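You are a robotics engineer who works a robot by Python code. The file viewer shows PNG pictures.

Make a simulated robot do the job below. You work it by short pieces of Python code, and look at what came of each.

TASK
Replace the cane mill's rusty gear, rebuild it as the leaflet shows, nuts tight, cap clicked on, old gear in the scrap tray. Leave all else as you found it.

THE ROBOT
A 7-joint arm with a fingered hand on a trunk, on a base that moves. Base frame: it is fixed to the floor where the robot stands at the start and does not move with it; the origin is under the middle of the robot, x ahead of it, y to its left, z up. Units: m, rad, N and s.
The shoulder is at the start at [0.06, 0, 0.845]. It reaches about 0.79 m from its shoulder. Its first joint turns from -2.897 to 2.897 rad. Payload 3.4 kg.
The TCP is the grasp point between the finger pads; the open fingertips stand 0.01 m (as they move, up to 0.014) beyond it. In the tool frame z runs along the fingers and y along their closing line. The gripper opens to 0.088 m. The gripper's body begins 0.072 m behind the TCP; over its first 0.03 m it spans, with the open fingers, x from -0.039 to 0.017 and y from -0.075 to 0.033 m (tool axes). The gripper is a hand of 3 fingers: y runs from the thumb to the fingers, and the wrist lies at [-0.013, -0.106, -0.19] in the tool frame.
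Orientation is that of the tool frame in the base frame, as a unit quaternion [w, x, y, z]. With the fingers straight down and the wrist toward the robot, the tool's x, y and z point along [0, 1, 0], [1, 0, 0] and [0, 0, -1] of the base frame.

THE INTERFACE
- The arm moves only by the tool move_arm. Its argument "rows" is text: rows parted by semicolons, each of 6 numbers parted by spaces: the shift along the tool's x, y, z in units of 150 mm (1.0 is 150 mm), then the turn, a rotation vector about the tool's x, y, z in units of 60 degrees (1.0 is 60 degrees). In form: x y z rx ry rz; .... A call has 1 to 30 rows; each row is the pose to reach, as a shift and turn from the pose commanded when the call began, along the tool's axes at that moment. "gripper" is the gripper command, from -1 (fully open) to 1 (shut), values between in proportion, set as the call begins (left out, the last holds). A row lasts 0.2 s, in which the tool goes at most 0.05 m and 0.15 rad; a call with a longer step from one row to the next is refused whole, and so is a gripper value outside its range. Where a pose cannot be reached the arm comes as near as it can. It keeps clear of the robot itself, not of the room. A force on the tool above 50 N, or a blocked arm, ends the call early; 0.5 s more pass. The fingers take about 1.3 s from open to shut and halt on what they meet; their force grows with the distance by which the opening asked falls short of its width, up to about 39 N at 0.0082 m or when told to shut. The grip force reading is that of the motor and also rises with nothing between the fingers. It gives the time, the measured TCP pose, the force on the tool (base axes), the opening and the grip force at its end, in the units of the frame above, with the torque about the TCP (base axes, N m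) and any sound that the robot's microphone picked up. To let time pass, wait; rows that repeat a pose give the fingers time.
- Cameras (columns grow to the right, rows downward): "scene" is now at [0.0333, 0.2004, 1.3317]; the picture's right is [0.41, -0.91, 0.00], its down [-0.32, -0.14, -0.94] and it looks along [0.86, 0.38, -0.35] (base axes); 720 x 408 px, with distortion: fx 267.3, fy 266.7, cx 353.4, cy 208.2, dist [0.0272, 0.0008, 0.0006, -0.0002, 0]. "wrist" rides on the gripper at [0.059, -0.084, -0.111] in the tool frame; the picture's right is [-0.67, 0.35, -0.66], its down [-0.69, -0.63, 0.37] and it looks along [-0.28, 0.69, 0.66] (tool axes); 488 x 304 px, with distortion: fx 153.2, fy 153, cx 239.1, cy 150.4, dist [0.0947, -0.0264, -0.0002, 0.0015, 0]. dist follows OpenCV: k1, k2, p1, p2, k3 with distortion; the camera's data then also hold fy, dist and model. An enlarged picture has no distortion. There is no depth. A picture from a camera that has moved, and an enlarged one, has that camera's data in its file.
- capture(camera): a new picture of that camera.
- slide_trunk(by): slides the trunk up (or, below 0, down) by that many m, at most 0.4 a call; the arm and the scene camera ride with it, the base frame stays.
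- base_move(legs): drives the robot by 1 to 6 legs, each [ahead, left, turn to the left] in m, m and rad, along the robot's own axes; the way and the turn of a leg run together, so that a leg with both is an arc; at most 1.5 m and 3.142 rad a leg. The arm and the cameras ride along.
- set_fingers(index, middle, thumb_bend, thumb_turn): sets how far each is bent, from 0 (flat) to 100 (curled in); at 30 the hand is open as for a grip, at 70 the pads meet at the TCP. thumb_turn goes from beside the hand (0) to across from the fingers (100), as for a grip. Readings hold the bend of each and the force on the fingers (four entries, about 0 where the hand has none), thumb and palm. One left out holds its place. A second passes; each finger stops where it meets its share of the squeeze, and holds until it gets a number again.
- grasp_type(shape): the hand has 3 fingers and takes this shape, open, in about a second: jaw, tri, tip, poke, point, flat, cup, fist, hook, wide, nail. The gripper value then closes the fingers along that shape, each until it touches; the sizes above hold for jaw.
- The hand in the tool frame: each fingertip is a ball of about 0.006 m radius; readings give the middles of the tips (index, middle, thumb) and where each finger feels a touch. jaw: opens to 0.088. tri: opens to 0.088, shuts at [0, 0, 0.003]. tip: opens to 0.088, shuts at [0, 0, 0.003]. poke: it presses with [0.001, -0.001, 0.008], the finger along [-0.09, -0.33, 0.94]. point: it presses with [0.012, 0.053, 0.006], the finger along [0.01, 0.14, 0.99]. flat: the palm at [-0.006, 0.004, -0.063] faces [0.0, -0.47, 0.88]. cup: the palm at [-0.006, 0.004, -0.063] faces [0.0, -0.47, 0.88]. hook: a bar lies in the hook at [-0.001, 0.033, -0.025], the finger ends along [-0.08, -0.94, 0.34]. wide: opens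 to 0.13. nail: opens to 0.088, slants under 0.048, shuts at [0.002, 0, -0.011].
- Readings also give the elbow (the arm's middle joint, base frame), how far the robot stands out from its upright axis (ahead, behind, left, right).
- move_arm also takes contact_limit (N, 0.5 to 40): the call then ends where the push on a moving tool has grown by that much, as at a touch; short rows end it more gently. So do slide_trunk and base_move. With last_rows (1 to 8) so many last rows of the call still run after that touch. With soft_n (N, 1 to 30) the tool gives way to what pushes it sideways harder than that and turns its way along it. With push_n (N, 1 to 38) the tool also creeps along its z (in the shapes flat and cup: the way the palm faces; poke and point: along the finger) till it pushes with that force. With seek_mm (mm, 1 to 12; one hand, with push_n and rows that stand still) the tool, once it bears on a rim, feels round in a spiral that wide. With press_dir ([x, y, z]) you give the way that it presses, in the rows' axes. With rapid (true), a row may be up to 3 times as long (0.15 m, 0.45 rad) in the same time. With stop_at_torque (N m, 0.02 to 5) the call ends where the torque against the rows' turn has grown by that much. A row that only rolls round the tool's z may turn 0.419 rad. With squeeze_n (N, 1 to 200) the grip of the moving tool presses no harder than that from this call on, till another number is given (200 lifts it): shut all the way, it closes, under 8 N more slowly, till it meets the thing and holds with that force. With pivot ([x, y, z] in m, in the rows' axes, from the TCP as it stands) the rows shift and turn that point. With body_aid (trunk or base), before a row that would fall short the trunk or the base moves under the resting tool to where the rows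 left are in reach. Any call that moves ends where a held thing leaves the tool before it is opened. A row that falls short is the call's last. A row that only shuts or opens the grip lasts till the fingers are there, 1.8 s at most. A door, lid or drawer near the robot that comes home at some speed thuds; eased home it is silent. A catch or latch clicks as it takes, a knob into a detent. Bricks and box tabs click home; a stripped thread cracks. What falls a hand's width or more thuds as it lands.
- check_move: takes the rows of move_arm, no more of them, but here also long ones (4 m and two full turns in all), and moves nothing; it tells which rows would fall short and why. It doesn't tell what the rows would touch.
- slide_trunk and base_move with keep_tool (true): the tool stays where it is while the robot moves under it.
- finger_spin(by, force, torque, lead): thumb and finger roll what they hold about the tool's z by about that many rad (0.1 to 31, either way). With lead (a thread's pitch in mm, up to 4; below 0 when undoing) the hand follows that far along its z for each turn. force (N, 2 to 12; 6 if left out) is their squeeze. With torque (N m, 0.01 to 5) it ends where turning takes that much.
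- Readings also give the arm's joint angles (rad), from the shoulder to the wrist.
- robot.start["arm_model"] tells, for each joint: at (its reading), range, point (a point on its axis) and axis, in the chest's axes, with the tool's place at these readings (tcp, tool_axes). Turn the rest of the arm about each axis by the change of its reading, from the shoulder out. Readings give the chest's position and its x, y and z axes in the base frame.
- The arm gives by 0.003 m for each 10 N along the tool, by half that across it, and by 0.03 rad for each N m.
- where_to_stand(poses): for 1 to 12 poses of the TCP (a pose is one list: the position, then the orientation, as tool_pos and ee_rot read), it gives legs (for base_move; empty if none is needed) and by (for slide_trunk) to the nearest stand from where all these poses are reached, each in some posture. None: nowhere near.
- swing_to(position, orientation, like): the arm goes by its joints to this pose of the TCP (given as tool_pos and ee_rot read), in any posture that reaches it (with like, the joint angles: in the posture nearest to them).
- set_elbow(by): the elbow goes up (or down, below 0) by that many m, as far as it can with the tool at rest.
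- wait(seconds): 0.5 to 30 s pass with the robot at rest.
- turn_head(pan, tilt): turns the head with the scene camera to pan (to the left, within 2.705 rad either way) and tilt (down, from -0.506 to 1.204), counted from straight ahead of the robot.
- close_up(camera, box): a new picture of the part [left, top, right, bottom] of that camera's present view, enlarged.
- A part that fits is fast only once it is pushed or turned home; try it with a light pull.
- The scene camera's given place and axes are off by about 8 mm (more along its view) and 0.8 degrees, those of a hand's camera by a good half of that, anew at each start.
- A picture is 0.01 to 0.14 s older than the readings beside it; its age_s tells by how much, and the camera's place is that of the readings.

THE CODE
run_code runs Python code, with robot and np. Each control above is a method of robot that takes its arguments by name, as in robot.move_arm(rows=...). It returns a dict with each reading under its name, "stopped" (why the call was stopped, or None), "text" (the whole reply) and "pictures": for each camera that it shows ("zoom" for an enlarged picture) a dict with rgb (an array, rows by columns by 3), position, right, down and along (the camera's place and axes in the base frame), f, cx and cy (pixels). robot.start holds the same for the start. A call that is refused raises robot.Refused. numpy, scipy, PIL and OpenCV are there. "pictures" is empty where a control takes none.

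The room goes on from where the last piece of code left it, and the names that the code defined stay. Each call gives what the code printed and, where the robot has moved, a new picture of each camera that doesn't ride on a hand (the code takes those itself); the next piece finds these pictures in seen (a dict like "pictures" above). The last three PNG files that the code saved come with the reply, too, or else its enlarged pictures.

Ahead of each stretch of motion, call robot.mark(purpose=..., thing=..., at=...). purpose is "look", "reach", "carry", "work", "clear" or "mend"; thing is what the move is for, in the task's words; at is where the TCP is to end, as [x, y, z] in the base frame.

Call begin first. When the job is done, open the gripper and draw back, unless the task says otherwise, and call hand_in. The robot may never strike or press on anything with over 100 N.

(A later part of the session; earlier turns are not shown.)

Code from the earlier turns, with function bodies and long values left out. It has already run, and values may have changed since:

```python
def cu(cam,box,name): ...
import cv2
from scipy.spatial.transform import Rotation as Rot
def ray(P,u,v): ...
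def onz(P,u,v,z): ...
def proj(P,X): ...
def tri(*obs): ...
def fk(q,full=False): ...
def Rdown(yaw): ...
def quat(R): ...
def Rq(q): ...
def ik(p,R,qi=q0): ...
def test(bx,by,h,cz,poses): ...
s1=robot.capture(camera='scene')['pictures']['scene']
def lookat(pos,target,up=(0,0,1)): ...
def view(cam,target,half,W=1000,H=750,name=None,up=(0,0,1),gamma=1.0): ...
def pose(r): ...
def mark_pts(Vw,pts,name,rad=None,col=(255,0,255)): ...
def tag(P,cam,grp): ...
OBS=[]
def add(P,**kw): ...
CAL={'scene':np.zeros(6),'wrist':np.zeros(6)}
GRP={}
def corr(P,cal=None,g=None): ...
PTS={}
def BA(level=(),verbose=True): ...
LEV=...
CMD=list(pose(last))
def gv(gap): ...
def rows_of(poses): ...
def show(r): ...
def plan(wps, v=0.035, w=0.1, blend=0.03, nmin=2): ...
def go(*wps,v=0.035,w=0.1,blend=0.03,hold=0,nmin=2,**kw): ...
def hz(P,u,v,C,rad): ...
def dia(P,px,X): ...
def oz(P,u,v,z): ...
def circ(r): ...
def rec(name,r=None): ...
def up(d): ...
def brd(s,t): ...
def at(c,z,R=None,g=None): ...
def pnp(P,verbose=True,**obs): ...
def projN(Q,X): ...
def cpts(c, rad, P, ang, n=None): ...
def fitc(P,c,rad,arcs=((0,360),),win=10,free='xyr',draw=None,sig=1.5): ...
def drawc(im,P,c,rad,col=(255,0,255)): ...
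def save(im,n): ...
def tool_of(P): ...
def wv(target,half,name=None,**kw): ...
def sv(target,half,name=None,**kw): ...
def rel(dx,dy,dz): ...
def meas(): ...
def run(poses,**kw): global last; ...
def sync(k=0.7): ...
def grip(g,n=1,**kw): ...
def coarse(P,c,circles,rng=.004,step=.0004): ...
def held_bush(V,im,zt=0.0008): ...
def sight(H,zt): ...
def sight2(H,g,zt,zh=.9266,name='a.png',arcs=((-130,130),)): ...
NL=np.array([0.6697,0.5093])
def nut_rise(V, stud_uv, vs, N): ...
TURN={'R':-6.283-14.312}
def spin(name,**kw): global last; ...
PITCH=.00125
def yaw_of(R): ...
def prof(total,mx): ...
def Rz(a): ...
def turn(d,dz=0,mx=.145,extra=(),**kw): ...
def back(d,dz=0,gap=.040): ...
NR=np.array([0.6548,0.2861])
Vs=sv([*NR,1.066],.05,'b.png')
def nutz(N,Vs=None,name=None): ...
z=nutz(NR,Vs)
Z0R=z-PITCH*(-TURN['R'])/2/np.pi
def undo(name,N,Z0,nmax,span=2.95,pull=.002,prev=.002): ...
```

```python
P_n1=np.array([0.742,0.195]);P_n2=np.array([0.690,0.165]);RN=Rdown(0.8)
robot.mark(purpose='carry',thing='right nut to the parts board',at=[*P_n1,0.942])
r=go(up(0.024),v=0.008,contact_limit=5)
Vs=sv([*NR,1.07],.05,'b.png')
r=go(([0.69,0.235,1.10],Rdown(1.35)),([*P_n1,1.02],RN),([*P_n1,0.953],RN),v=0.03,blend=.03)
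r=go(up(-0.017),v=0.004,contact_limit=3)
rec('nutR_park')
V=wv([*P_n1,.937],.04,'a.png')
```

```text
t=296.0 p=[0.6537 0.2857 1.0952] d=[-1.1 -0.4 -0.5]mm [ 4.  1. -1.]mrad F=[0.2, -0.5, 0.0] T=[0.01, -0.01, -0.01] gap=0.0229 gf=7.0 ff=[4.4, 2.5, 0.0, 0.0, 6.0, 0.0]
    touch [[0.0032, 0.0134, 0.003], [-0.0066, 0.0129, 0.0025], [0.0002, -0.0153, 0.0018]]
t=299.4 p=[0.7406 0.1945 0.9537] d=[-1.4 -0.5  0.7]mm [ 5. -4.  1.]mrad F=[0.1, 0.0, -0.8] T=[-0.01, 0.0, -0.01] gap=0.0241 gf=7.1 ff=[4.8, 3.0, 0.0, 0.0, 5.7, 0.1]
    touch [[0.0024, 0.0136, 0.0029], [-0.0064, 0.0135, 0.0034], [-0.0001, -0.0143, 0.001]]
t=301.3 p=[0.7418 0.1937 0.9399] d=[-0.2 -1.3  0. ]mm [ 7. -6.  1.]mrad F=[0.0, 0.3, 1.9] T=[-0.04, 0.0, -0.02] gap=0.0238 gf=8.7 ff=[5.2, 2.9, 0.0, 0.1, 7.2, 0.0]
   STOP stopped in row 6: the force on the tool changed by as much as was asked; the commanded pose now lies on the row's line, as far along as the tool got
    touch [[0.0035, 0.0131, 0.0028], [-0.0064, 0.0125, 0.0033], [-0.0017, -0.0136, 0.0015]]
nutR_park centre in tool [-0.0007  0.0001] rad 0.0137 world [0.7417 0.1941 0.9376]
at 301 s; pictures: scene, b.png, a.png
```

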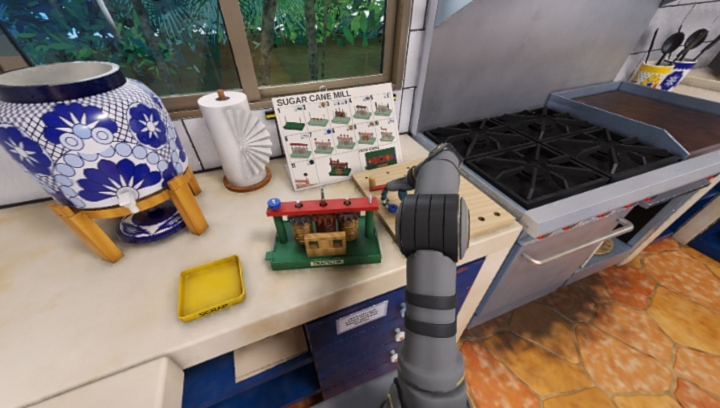

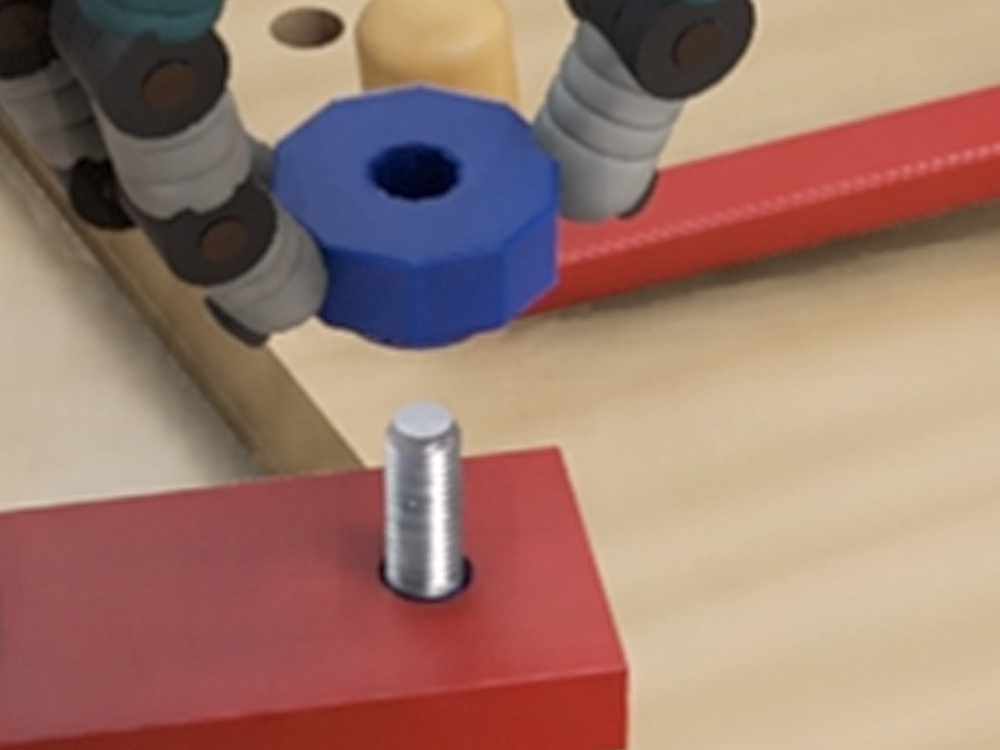

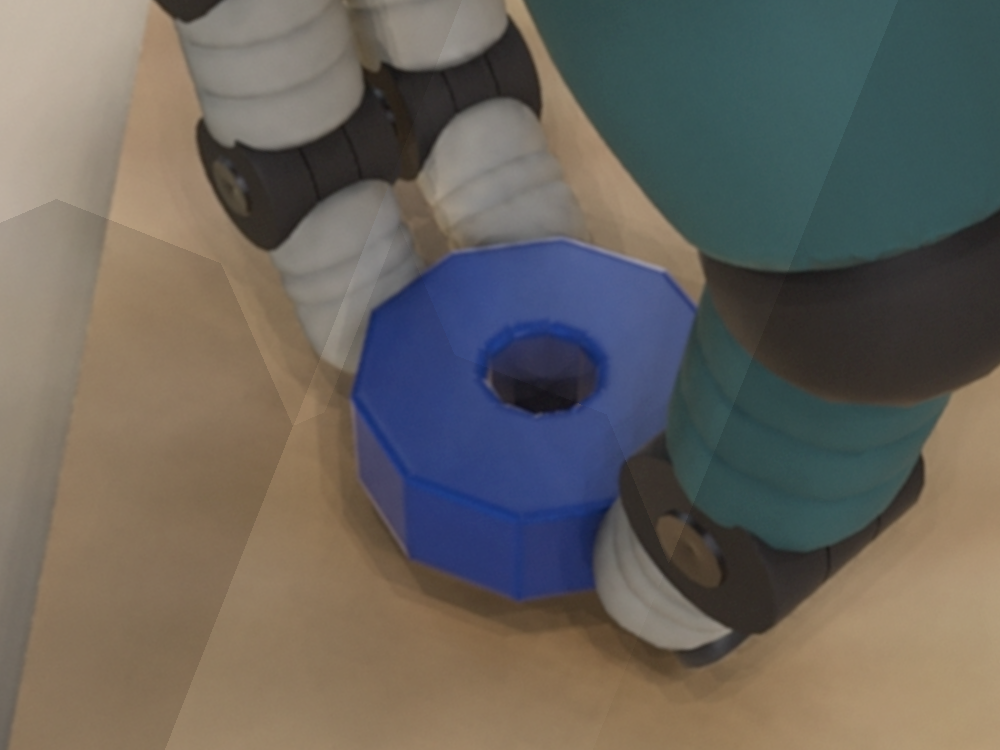

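```python
Q=corr(tag(s1,'scene','s1'))
print('legs',[onz(Q,*uv,.905) for uv in[(200,234),(112,260)]],'towel',onz(Q,247,182,.905))
print('tray',[onz(Q,*uv,.925) for uv in[(178,272),(239,255),(245,293),(178,313)]])
for y in(-.9,-.75,1.75,1.9):test(.1855,.273,.2003,.9956,[('nutL',[*NL,1.062],y)])
robot.mark(purpose='clear',thing='right nut',at=list(CMD[0]+[0,0,.06]))
r=grip(gv(0.040))
Vn1=wv([*P_n1,.937],.04,'a.png')
NL=np.array([0.6699,0.5091]);YL0=-0.75
robot.mark(purpose='reach',thing='left nut',at=[*NL,1.059])
r=go(up(0.10),([0.715,0.27,1.14],Rdown(.45)),([0.68,0.46,1.135],Rdown(-.4)),([*NL,1.115],Rdown(YL0)),([*NL,1.088],Rdown(YL0)),w=.12,blend=.035)
V=wv([*NL,1.06],.05,'b.png');print(r['joint angles'])
```

```text
legs [array([0.756 , 0.7462, 0.905 ]), array([0.6959, 0.9365, 0.905 ])] towel [0.9974 0.654  0.905 ]
tray [array([0.6127, 0.7493, 0.925 ]), array([0.6423, 0.618 , 0.925 ]), array([0.5297, 0.5868, 0.925 ]), array([0.5048, 0.7145, 0.925 ])]
  nutL [-0.84  0.52 -0.54  1.07 -0.38  1.54  1.47] 0.0 elbow z 1.21
  nutL [-0.77  0.42 -0.39  1.18 -0.48  1.44  1.41] 0.0 elbow z 1.22
  nutL [-0.02  0.54  0.07  0.97  0.61  1.55 -1.46] 0.0 elbow z 1.2
  nutL [-0.02  0.64  0.08  0.82  0.6   1.68 -1.54] 0.0 elbow z 1.18
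t=302.6 p=[0.742  0.1937 0.9394] d=[-0.  -1.3 -0.5]mm [ 8. -5.  1.]mrad F=[-0.03, 0.06, 0.78] T=[-0.02, -0.01, 0.02] gap=0.0388 gf=0.2 ff=[0.0, 0.1, 0.1, 0.0, 0.0, 0.1]
t=308.5 p=[0.669  0.5092 1.088 ] d=[-0.9  0.1 -0. ]mm [ 1. -1. -2.]mrad F=[-0.4, 0.4, 0.8] T=[0.01, 0.02, 0.03] gap=0.039 gf=0.1 ff=[0.0, 0.0, 0.0, 0.0, 0.0, 0.0]
[-0.71, 0.435, -0.328, 1.066, -0.494, 1.527, 1.363]
at 309 s; pictures: scene, a.png, b.png
```

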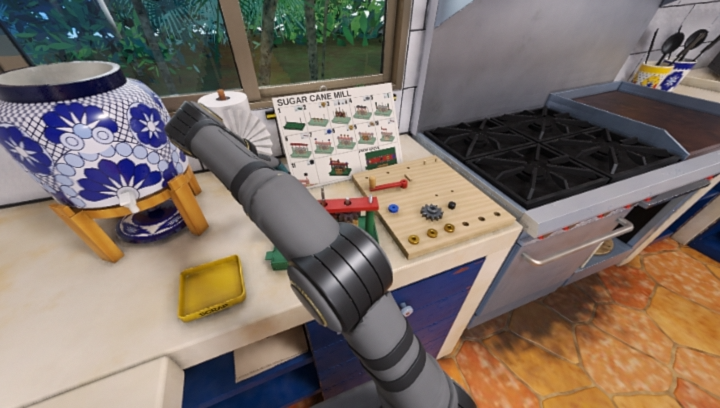

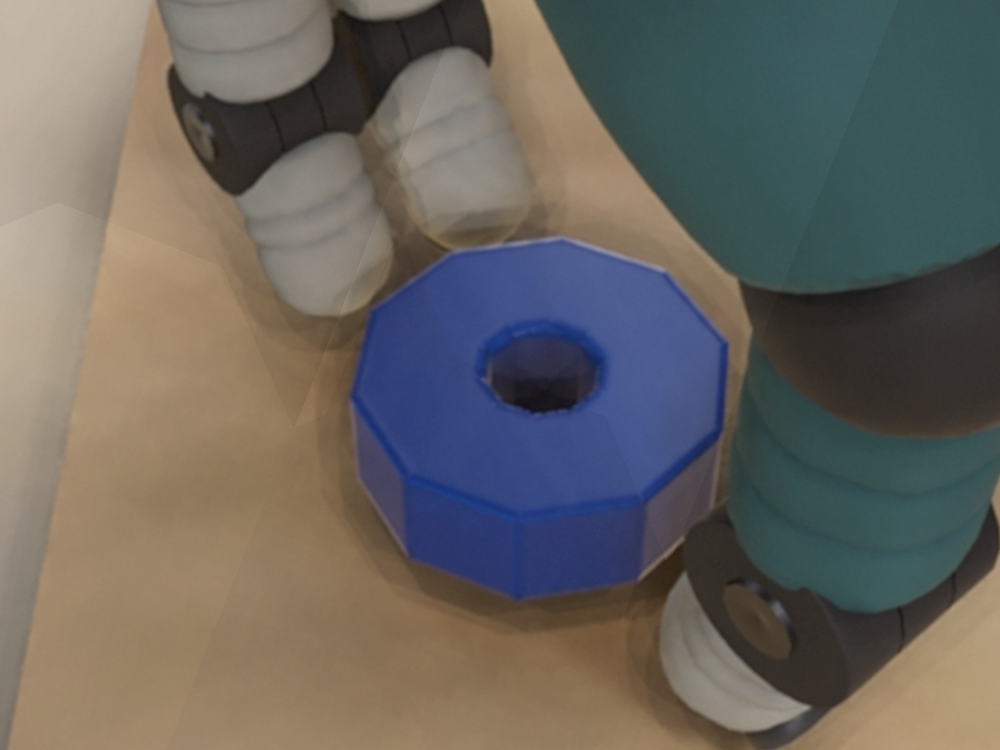

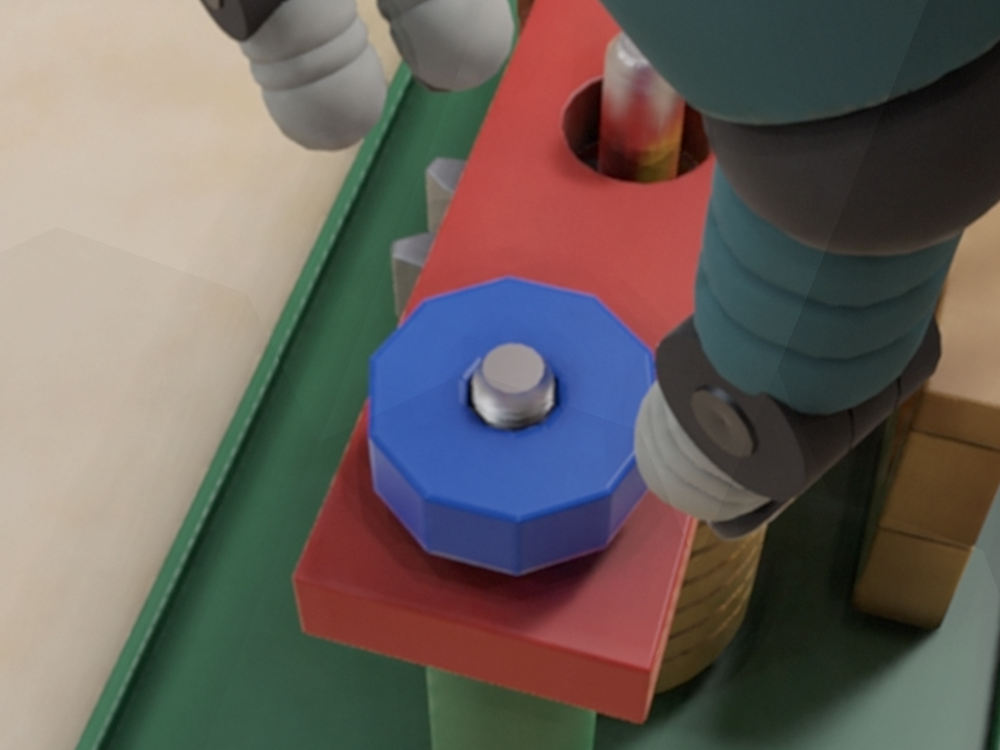

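```python
add(V,studL=(513,368),brFL=(651,672),brFLb=(643,723))
BA(LEV,verbose=False);print(CAL,GRP[V['grp']]*1000,{k:PTS[k] for k in('pin','studR','studL')},tool_of(V)[0],oz(V,293,577,1.0452))
nut_rise(V,(513,368),[(509,277),(597,296),(654,353),(609,493),(518,520),(424,497),(368,434),(370,357),(421,299)],NL)
NL=PTS['studL'][:2].copy()
sync(.5)
robot.mark(purpose='work',thing='left nut: unscrew it',at=[*NL,1.066])
r=go(([*NL,1.0592],CMD[1]),v=0.012)
r=grip(1,n=2,squeeze_n=18)
SPL=2.55
r=turn(SPL,dz=PITCH*SPL/2/np.pi,mx=.13,stop_at_torque=0.6)
TURN['L']=-(yaw_of(CMD[1])-YL0)
print(nutz(NL,name='b.png'),TURN)
V=wv([*NL,1.06],.04,'a.png')
```

```text
{'scene': array([ 0.0063,  0.0055, -0.0141,  0.0085,  0.0002,  0.0076]), 'wrist': array([ 0.0011, -0.0014,  0.001 ,  0.005 ,  0.0012, -0.0008])} [ 0.3296 -0.4914 -0.3241 -0.2195 -0.2348  0.1063] {'pin': array([0.6626, 0.397 , 1.0956]), 'studR': array([0.6551, 0.2861, 1.0647]), 'studL': array([0.6705, 0.5091, 1.0649])} [0.6695 0.5088 1.0879] [0.6899 0.5255 1.0452]
stud [0.6706 0.509  1.065 ] nut top z 1.0611 r 0.015 std 9e-05 phase [32.  31.1 31.3 32.  32.3 32.2 32.5 31.9 33.3]
t=309.8 p=[0.6711 0.5089 1.0593] d=[ 0.5 -0.2  0.1]mm [ 2. -1. -1.]mrad F=[-0.3, -0.2, -0.2] T=[0.04, 0.0, 0.0] gap=0.039 gf=0.0 ff=[0.0, 0.0, 0.0, 0.1, 0.0, 0.1]
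t=311.5 p=[0.6706 0.5091 1.0592] d=[0.1 0.  0. ]mm [ 2. -2. -1.]mrad F=[-0.51, -0.06, 0.01] T=[-0.01, -0.02, -0.02] gap=0.0227 gf=14.5 ff=[7.2, 3.7, 0.0, 0.1, 11.8, 0.0]
    touch [[0.0049, 0.0139, 0.0032], [-0.0067, 0.0127, 0.0033], [0.0002, -0.0143, 0.0019]]
t=316.6 p=[0.67   0.5078 1.0599] d=[-0.5 -1.3  0.2]mm [ 3. -4. -1.]mrad F=[0.5, 1.3, 1.3] T=[0.0, -0.03, -0.06] gap=0.0211 gf=17.6 ff=[11.7, 5.2, 0.0, 0.0, 15.6, 0.0]
    touch [[0.0051, 0.0143, 0.0022], [-0.0079, 0.0118, 0.0033], [0.0003, -0.0147, 0.0021]]
1.0619 {'R': -34.576, 'L': np.float64(-2.55)}
at 317 s; pictures: scene, b.png, a.png
```

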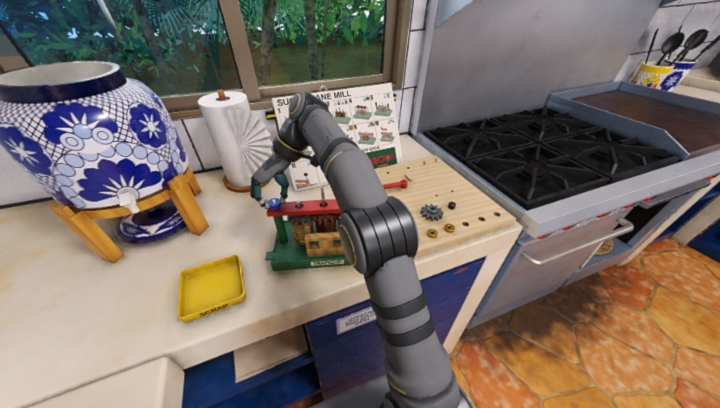

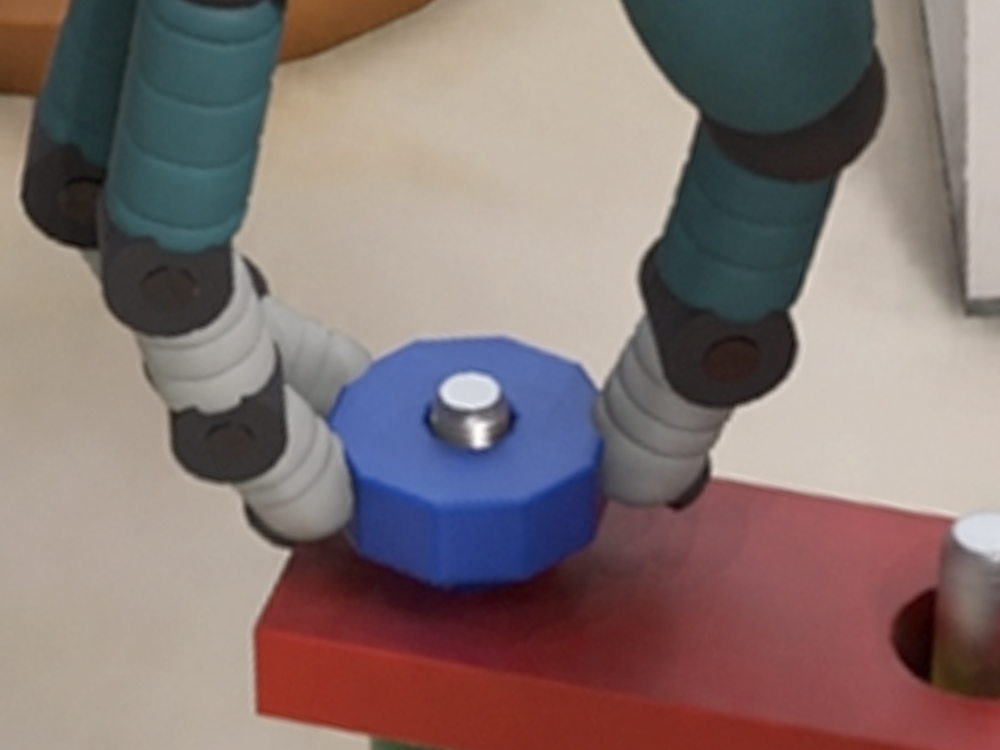

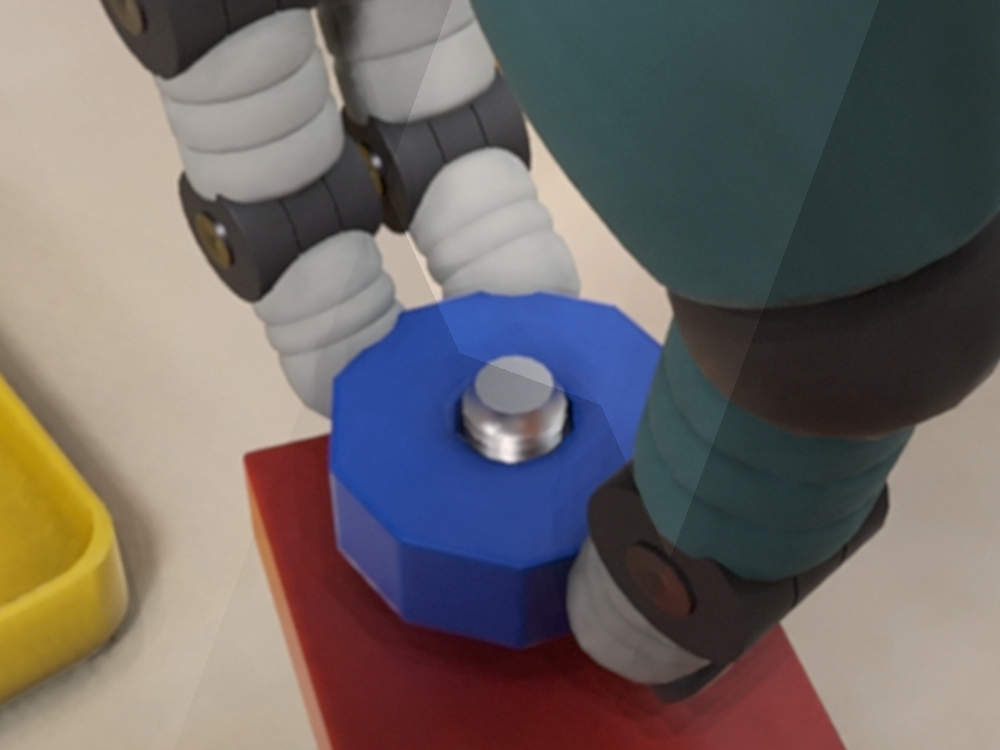

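```python
def brief(f,*a,**k):
    import io,contextlib
    b=io.StringIO()
    with contextlib.redirect_stdout(b): r=f(*a,**k)
    return r,b.getvalue()
def undo(name,N,Z0,nmax,span,pull=0,prev=0):
    for i in range(nmax):
        r,t1=brief(back,-span,dz=-prev);prev=pull
        if r['stopped']:print(t1);return 'stopped'
        r,t2=brief(grip,1,squeeze_n=11)
        if not 0.02<r['finger_gap']<0.029: print('odd grip',t1,t2);return 'odd'
        r,t3=brief(turn,span,dz=PITCH*span/2/np.pi,extra=(pull,pull) if pull else (),stop_at_torque=0.4)
        TURN[name]-=span;print(t3.split('\n')[0])
        if r['stopped']:print(t3);return 'stopped'
        z=nutz(N,name='b.png');ex=Z0+PITCH*(-TURN[name])/2/np.pi
        print('### turns',round(-TURN[name]/2/np.pi,2),'top',z,'expected',round(ex,4))
        if z is None or abs(z-ex)>.0009:return 'deviates'
    return 'on'
Z0L=1.0613
print(undo('L',NL,Z0L,6,SPL))
```

```text
t=327.1 p=[0.6713 0.5085 1.0596] d=[ 0.7 -0.5 -0.6]mm [ 3. -1. -6.]mrad F=[-0.7, 1.9, 0.8] T=[0.04, 0.05, -0.05] gap=0.0214 gf=11.1 ff=[8.4, 2.7, 0.1, 0.1, 9.3, 0.1]
### turns 0.81 top 1.0623 expected 1.0623
t=337.3 p=[0.6705 0.509  1.0594] d=[-0.1 -0.1 -1.3]mm [ 0. -3. -2.]mrad F=[0.2, 1.4, 0.5] T=[0.01, 0.01, -0.02] gap=0.0219 gf=8.0 ff=[6.3, 2.5, 0.0, 0.1, 6.8, 0.0]
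### turns 1.22 top 1.0628 expected 1.0628
t=347.4 p=[0.6709 0.5079 1.0614] d=[ 0.4 -1.2  0.2]mm [ 1. -2. -4.]mrad F=[-2.1, 1.4, 0.3] T=[0.02, 0.0, -0.01] gap=0.0231 gf=11.0 ff=[7.6, 3.7, 0.0, 0.0, 9.3, 0.1]
### turns 1.62 top 1.0631 expected 1.0633
t=357.6 p=[0.6708 0.5082 1.0617] d=[ 0.2 -0.9 -0.1]mm [ 4. -1.  2.]mrad F=[-2.4, 1.4, -0.3] T=[-0.01, -0.01, -0.03] gap=0.0224 gf=11.4 ff=[8.8, 2.9, 0.0, 0.0, 9.5, 0.1]
### turns 2.03 top 1.0637 expected 1.0638
t=368.3 p=[0.6701 0.5078 1.0625] d=[-0.4 -1.2  0.2]mm [ 2. -3. -2.]mrad F=[0.4, 1.7, 0.9] T=[-0.01, -0.01, -0.01] gap=0.0224 gf=8.1 ff=[5.3, 2.8, 0.0, 0.0, 6.7, 0.0]
### turns 2.44 top 1.0643 expected 1.0643
t=378.8 p=[0.6703 0.5091 1.062 ] d=[-0.3 -0.  -0.8]mm [ 3. -4.  2.]mrad F=[-1.6, 1.4, 0.1] T=[0.0, -0.04, -0.03] gap=0.0198 gf=10.6 ff=[8.8, 3.2, 0.0, 0.0, 10.2, 0.0]
### turns 2.84 top 1.0649 expected 1.0649
on
at 379 s; pictures: scene, b.png
```

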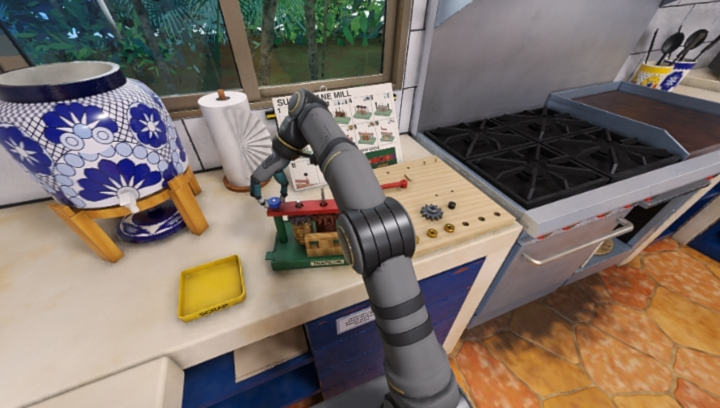

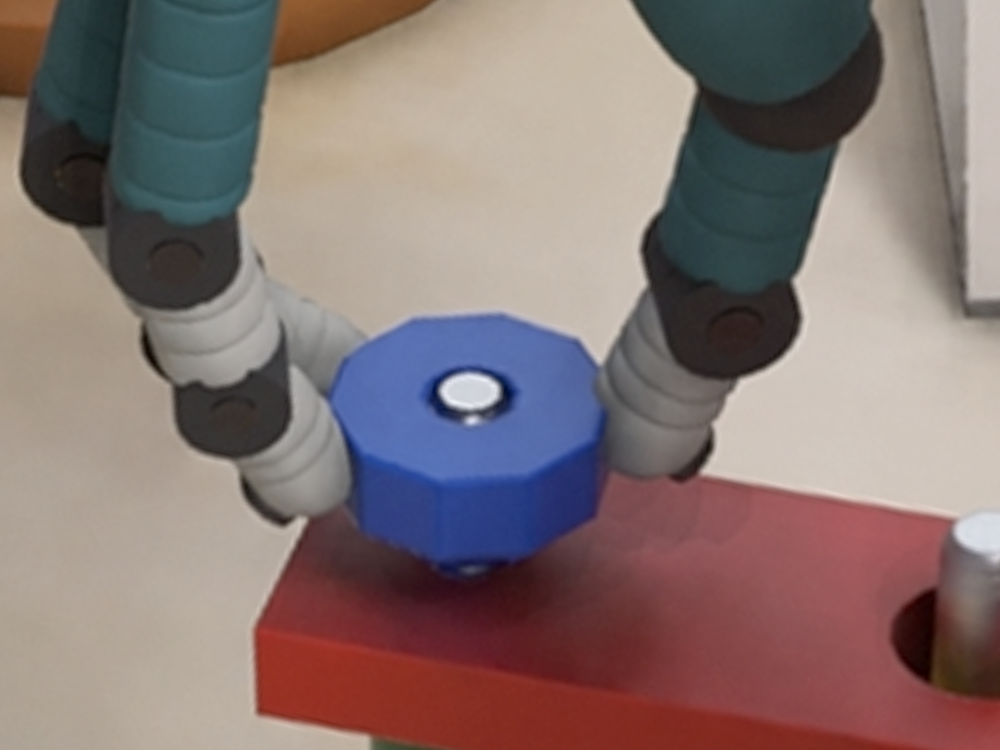

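```python
s=undo('L',NL,Z0L,5,SPL);print(s)
if s=='on': print(undo('L',NL,Z0L,1,SPL,pull=.0025))
```

```text
t=389.2 p=[0.6708 0.5098 1.0631] d=[ 0.3  0.7 -0.1]mm [6. 3. 1.]mrad F=[-1.2, 0.6, 1.0] T=[0.03, 0.04, -0.01] gap=0.0194 gf=10.4 ff=[9.4, 3.1, 0.0, 0.1, 10.7, 0.0]
### turns 3.25 top 1.0653000000000001 expected 1.0654
t=399.4 p=[0.6709 0.5087 1.0633] d=[ 0.3 -0.4 -0.5]mm [ 0. -3. -2.]mrad F=[-1.7, 0.7, -2.6] T=[0.0, 0.01, -0.04] gap=0.0211 gf=10.9 ff=[7.8, 3.0, 0.0, 0.0, 9.4, 0.0]
### turns 3.65 top 1.0658 expected 1.0659
t=409.9 p=[0.6709 0.5098 1.0645] d=[0.4 0.8 0.2]mm [ 4. -3.  2.]mrad F=[-1.5, 3.7, 0.5] T=[0.02, 0.0, -0.03] gap=0.0204 gf=10.3 ff=[10.3, 3.6, 0.0, 0.1, 9.5, 0.0]
### turns 4.06 top 1.0662 expected 1.0664
t=420.9 p=[0.6703 0.5086 1.0644] d=[-0.2 -0.5 -0.4]mm [ 5.  3. -1.]mrad F=[0.3, 0.3, 1.1] T=[0.03, 0.02, -0.01] gap=0.022 gf=10.5 ff=[7.1, 4.4, 0.0, 0.0, 10.7, 0.1]
### turns 4.46 top 1.0662 expected 1.0669
t=431.6 p=[0.6711 0.5078 1.0652] d=[ 0.6 -1.2 -0.1]mm [ 1. -3. -4.]mrad F=[0.0, 1.1, 0.4] T=[0.01, 0.01, 0.04] gap=0.0199 gf=10.8 ff=[8.1, 4.3, 0.0, 0.1, 9.8, 0.1]
### turns 4.87 top 1.0668 expected 1.0674
on
odd grip t=435.8 p=[0.6701 0.5085 1.0654] d=[-0.4 -0.5  0.2]mm [ 3.  2. -0.]mrad F=[0.3, 0.2, 0.0] T=[0.02, 0.0, 0.0] gap=0.0378 gf=0.0 ff=[0.1, 0.1, 0.0, 0.1, 0.0, 0.0]
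 t=437.1 p=[0.6705 0.5087 1.0654] d=[ 0.  -0.4  0.2]mm [2. 3. 1.]mrad F=[0.57, -0.06, -0.13] T=[-0.02, -0.03, 0.0] gap=0.0196 gf=7.9 ff=[6.9, 2.4, 0.0, 0.1, 7.6, 0.0]
    touch [[0.0045, 0.0135, 0.0032], [-0.008, 0.0117, 0.0036], [0.0013, -0.0152, 0.003]]

odd
at 437 s; pictures: scene, b.png
```

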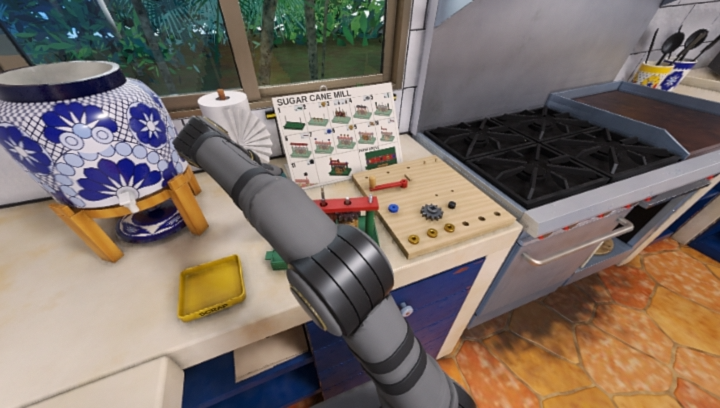

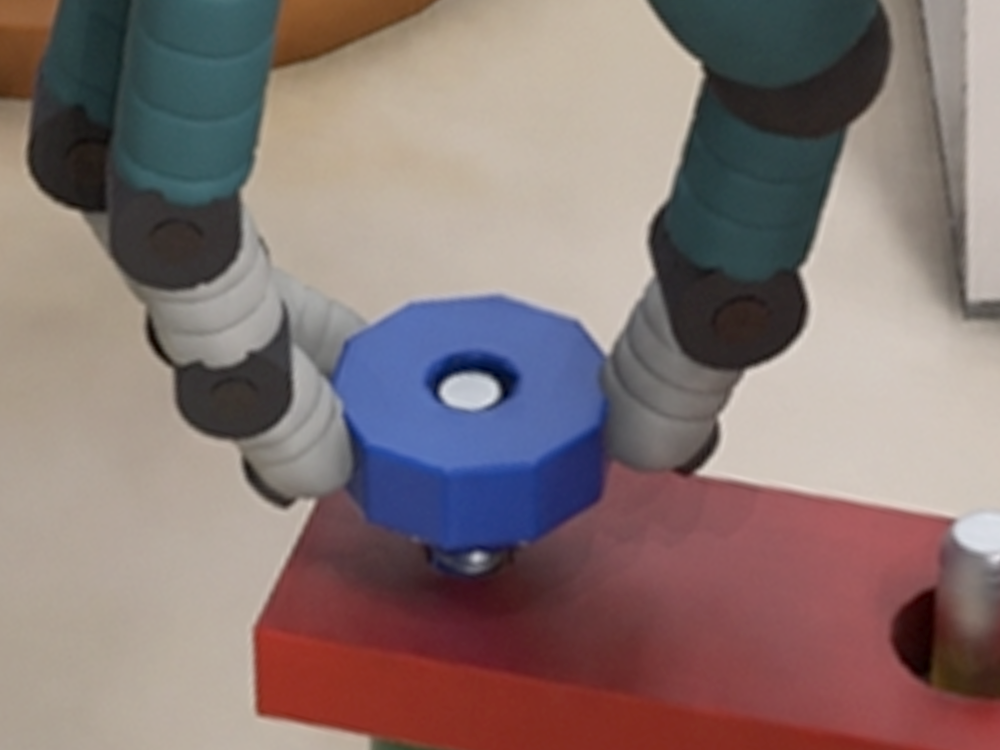

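```python
robot.mark(purpose='carry',thing='left nut to the parts board',at=[*P_n2,0.942])
r=go(up(0.028),v=0.006,contact_limit=4)
V=wv([*NL,1.078],.045,'a.png')
```

```text
t=438.9 p=[0.6705 0.5082 1.0919] d=[-0.  -0.8 -1.4]mm [2. 2. 2.]mrad F=[-0.3, -0.3, -0.5] T=[-0.03, 0.01, -0.01] gap=0.0201 gf=7.5 ff=[6.6, 2.5, 0.0, 0.0, 8.5, 0.0]
    touch [[0.0044, 0.0133, 0.0044], [-0.0071, 0.0112, 0.0029], [0.0019, -0.0158, 0.0036]]
at 439 s; pictures: scene, a.png
```

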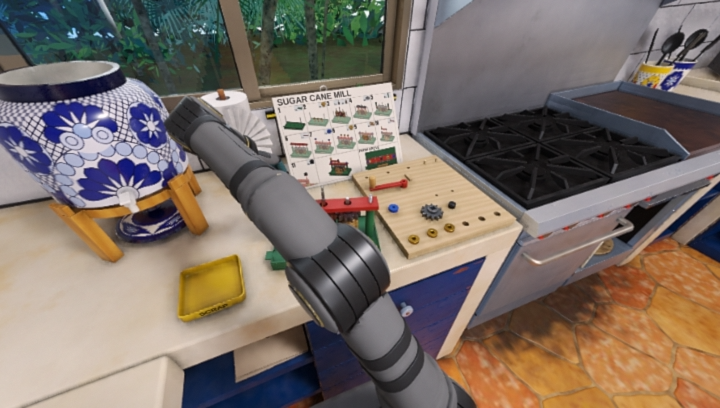

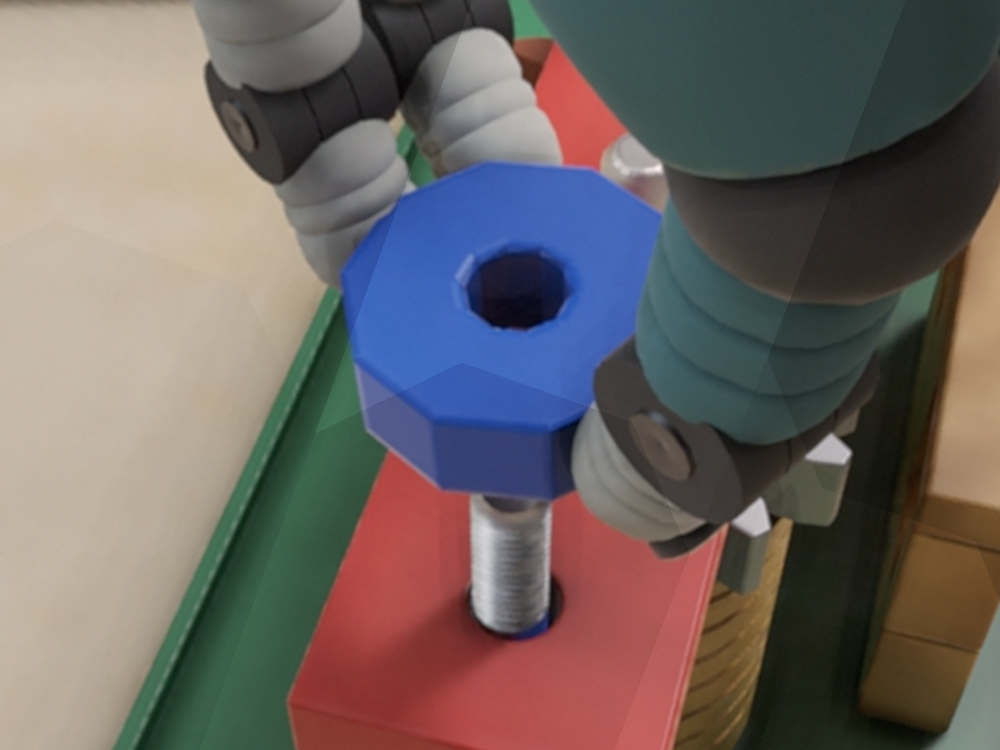

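```python
r=go(([.675,.495,1.135],Rdown(-.6)),([0.70,0.29,1.13],Rdown(.45)),([*P_n2,1.06],RN),([*P_n2,0.953],RN),w=.12,blend=.04)
r=go(up(-0.017),v=0.004,contact_limit=3)
rec('nutL_park')
robot.mark(purpose='clear',thing='left nut',at=list(CMD[0]+[0,0,.06]))
r=grip(gv(0.040))
Vn2=wv([*P_n2,.937],.06,'a.png')
Vs=sv([.66,.40,1.05],.15,'b.png',W=1400,H=700)
```

```text
t=444.9 p=[0.6902 0.1648 0.9505] d=[ 0.2 -0.2 -2.5]mm [-1.  2. -4.]mrad F=[0.4, 0.7, -0.7] T=[-0.01, 0.01, -0.01] gap=0.0198 gf=11.6 ff=[8.6, 2.8, 0.0, 0.0, 11.2, 0.0]
    touch [[0.0047, 0.0134, 0.0037], [-0.0076, 0.0115, 0.0035], [0.0003, -0.0151, 0.002]]
t=446.7 p=[0.6908 0.1651 0.9407] d=[ 0.8  0.1 -0. ]mm [-1.  2. -2.]mrad F=[0.2, 0.3, 1.2] T=[0.07, 0.01, 0.01] gap=0.0199 gf=11.2 ff=[9.1, 2.4, 0.0, 0.1, 11.0, 0.0]
   STOP stopped in row 6: the force on the tool changed by as much as was asked; the commanded pose now lies on the row's line, as far along as the tool got
    touch [[0.0059, 0.013, 0.0047], [-0.0081, 0.0111, 0.0031], [0.0002, -0.0156, 0.0017]]
nutL_park centre in tool [ 0.0006 -0.0008] rad 0.0148 world [0.6895 0.1656 0.9371]
t=448.1 p=[0.6906 0.1651 0.9404] d=[ 0.6  0.1 -0.4]mm [-1.  2. -2.]mrad F=[0.15, -0.03, 0.5] T=[0.03, -0.01, 0.01] gap=0.0396 gf=0.1 ff=[0.0, 0.0, 0.1, 0.1, 0.1, 0.1]
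at 448 s; pictures: scene, a.png, b.png
```

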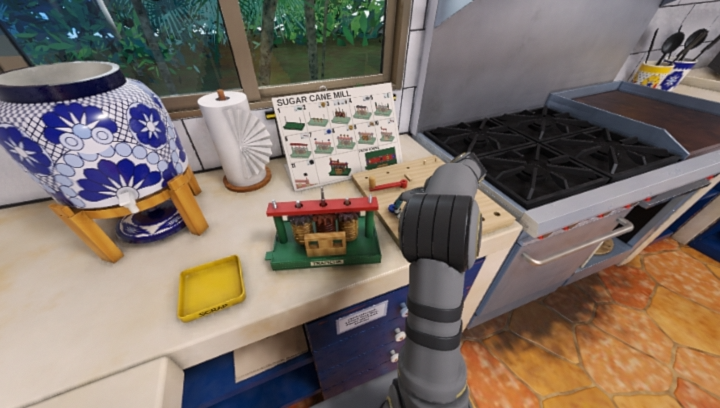

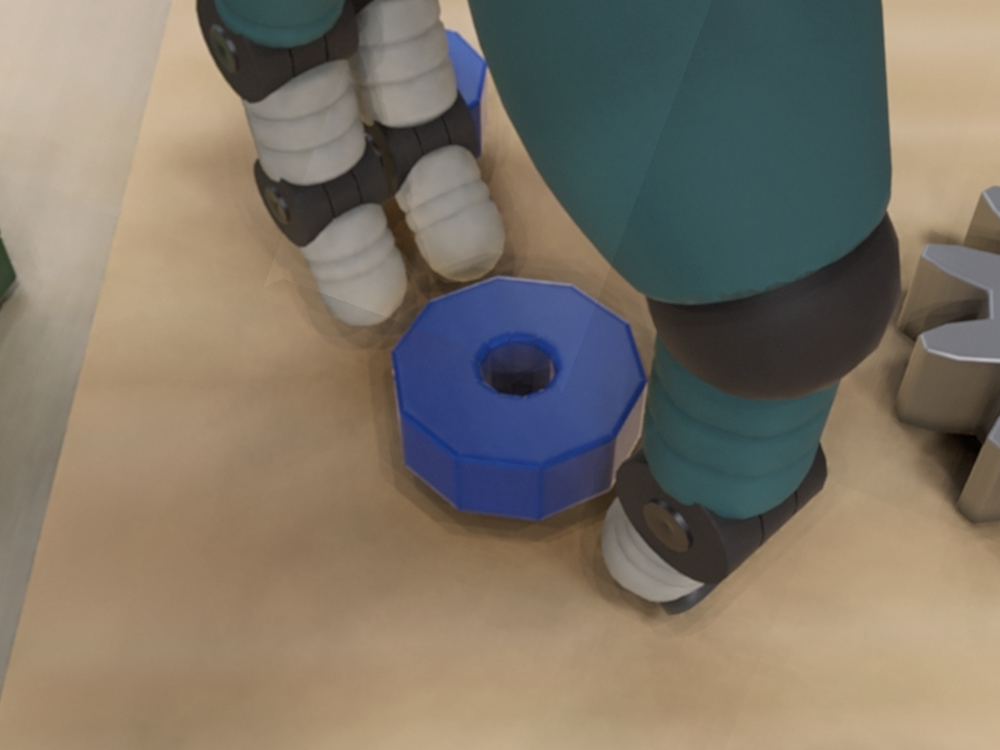

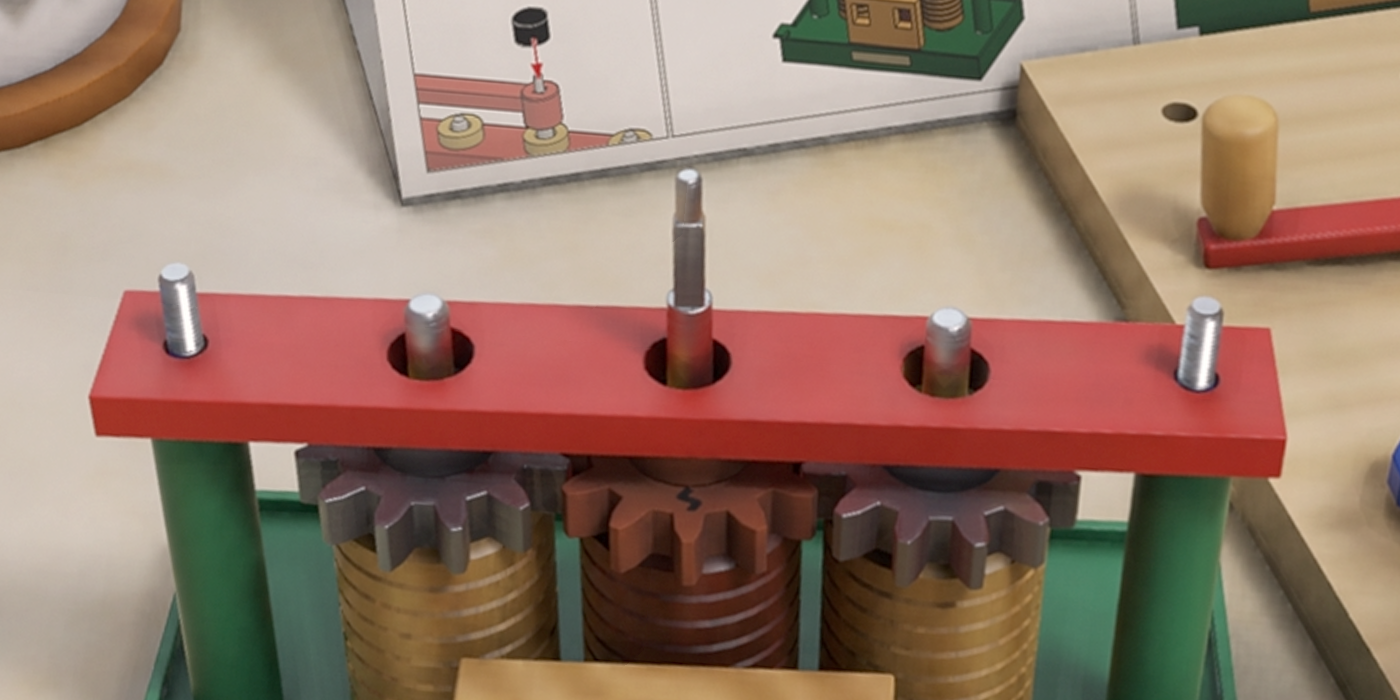

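```python
C0=(PTS['studL'][:2]+PTS['studR'][:2])/2;dd=PTS['studL'][:2]-PTS['studR'][:2];YM=-np.arctan2(dd[0],dd[1]);RM=Rdown(YM);print(C0,YM,np.linalg.norm(dd))
GBR=(-0.001,0.0)
robot.mark(purpose='reach',thing='red bridge',at=[*C0,1.044])
r=go(up(0.10),([0.675,0.28,1.135],Rdown(.25)),at(C0,1.135,g=GBR),at(C0,1.108,g=GBR),blend=.035,gripper=gv(0.052))
V=wv([*C0,1.05],.15,'a.png',W=1300,H=900)
```

```text
[0.6628 0.3976] -0.06893932625024606 0.2234925149163661
t=452.1 p=[0.6617 0.4001 1.1084] d=[-1.2  1.5  0.4]mm [1. 1. 1.]mrad F=[0.2, 0.9, -0.3] T=[-0.01, 0.0, 0.01] gap=0.0507 gf=0.1 ff=[0.1, 0.1, 0.1, 0.0, 0.1, 0.0]
at 452 s; pictures: scene, a.png
```

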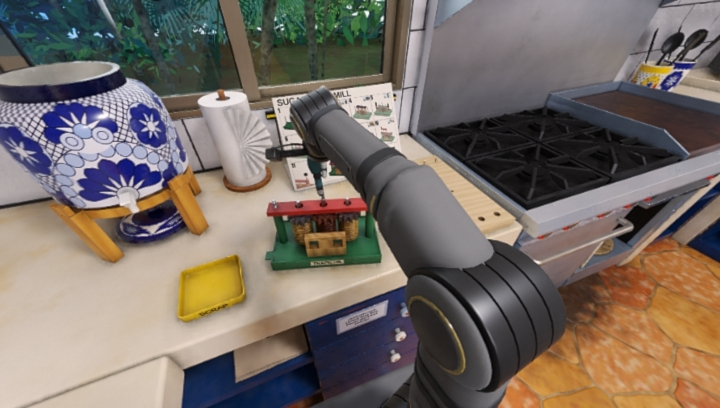

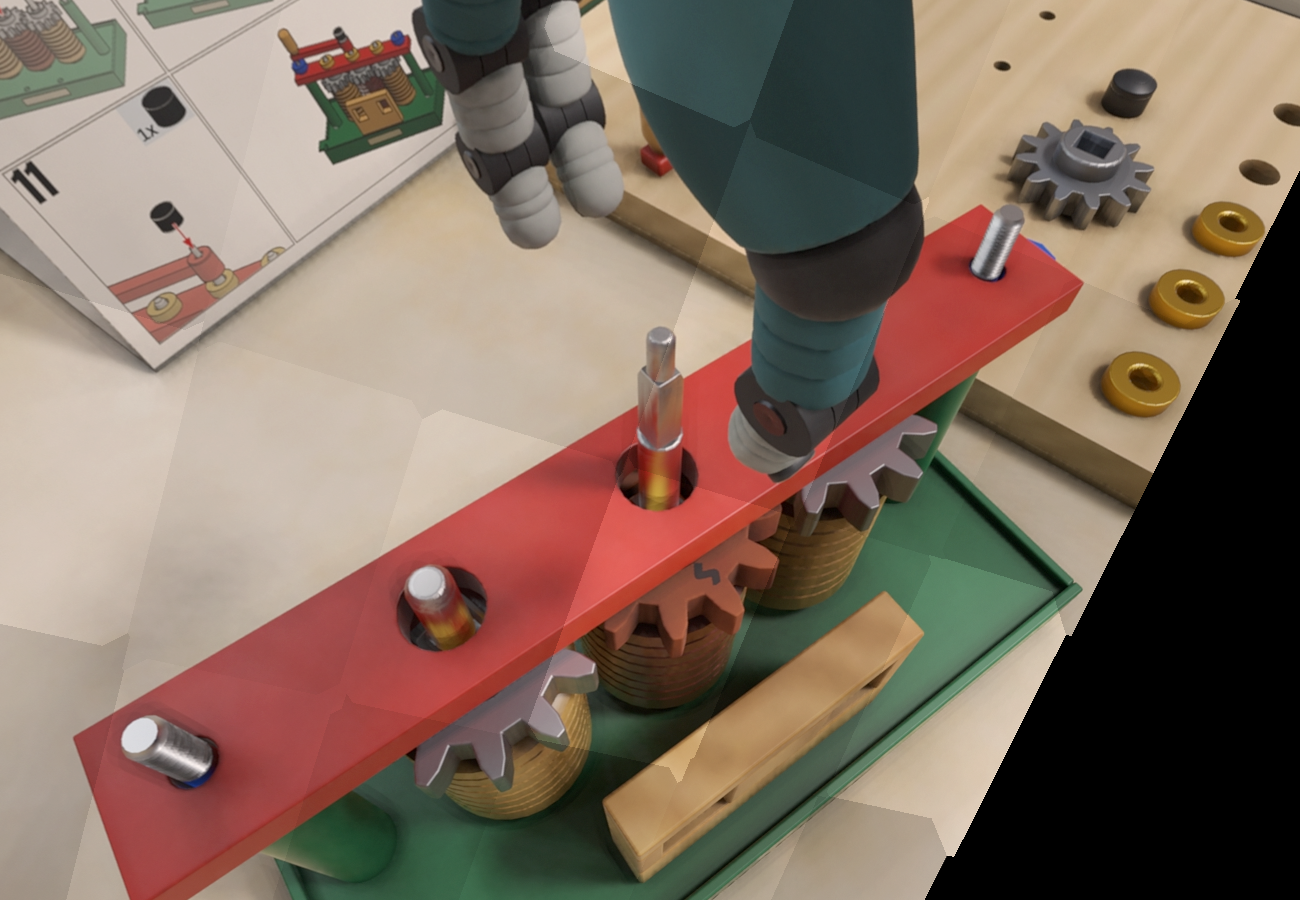

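```python
add(V,studL=(141,735),studR=(1011,213),brFR=(1083,284),brBR=(982,205),brBL=(73,739),rimFR=(1082,589),fpBL=(603,801),fpBR=(885,591),fpFR=(924,632),h4=(1259,172))
add([o[0] for o in OBS if o[1]=='brFLb'][-1],brBL=(293,577))
add(Vs,brBL=(125,291),brBR=(1270,328),brFL=(89,397),brFR=(1287,438),studL=(175,271),studR=(1205,305))
BA(LEV,verbose=False);print(CAL,GRP[V['grp']]*1000,{k:PTS[k] for k in('pin','studR','studL','brFL','brFR','brBL','brBR')},tool_of(V)[0])
CB=np.mean([PTS[k] for k in('brFL','brFR','brBL','brBR')],0)[:2];print(CB)
C0=(PTS['studL'][:2]+PTS['studR'][:2])/2
sync(.5)
r=go(at(CB,1.0435,g=GBR),v=0.01,contact_limit=4)
r=grip(1,n=2,squeeze_n=16)
rec('bridge_on');print(r['fingertips'])
VBon=wv([*C0,1.05],.15,'a.png',W=1300,H=900)
VBons=sv([.66,.40,1.05],.15,'b.png',W=1400,H=700)
```

```text
{'scene': array([ 0.0063,  0.0056, -0.0142,  0.0085,  0.0002,  0.0074]), 'wrist': array([ 0.0012, -0.0014,  0.001 ,  0.0048,  0.0011, -0.0006])} [ 0.0566 -0.5122  0.3944  0.2303  0.3934 -1.0677] {'pin': array([0.6627, 0.397 , 1.0956]), 'studR': array([0.6551, 0.2861, 1.0648]), 'studL': array([0.6704, 0.5092, 1.0648]), 'brFL': array([0.6524, 0.528 , 1.0447]), 'brFR': array([0.6349, 0.2697, 1.0446]), 'brBL': array([0.6897, 0.5257, 1.0448]), 'brBR': array([0.6722, 0.267 , 1.0447])} [0.662  0.3995 1.1083]
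[0.6623 0.3976]
t=455.2 p=[0.6623 0.3989 1.044 ] d=[-0.1  0.3  0.5]mm [ 4.  2. -0.]mrad F=[-0.5, 1.0, 0.0] T=[-0.04, 0.02, 0.02] gap=0.0507 gf=0.1 ff=[0.1, 0.0, 0.1, 0.0, 0.0, 0.0]
t=457.0 p=[0.6623 0.3991 1.0437] d=[0.  0.5 0.2]mm [4. 2. 0.]mrad F=[0.4, -0.28, 0.05] T=[-0.02, -0.07, -0.01] gap=0.0314 gf=15.8 ff=[10.0, 5.7, 0.0, 0.0, 15.1, 0.0]
    touch [[0.0059, 0.0195, 0.0029], [-0.0095, 0.0193, 0.0032], [0.0003, -0.0191, 0.0016]]
bridge_on centre in tool [-0.0016  0.0009] rad 0.0201 world [0.6635 0.398  1.041 ]
[[0.0046, 0.0221, 0.0024], [-0.0093, 0.0224, 0.0024], [0.0001, -0.0231, 0.0023]]
at 457 s; pictures: scene, a.png, b.png
```

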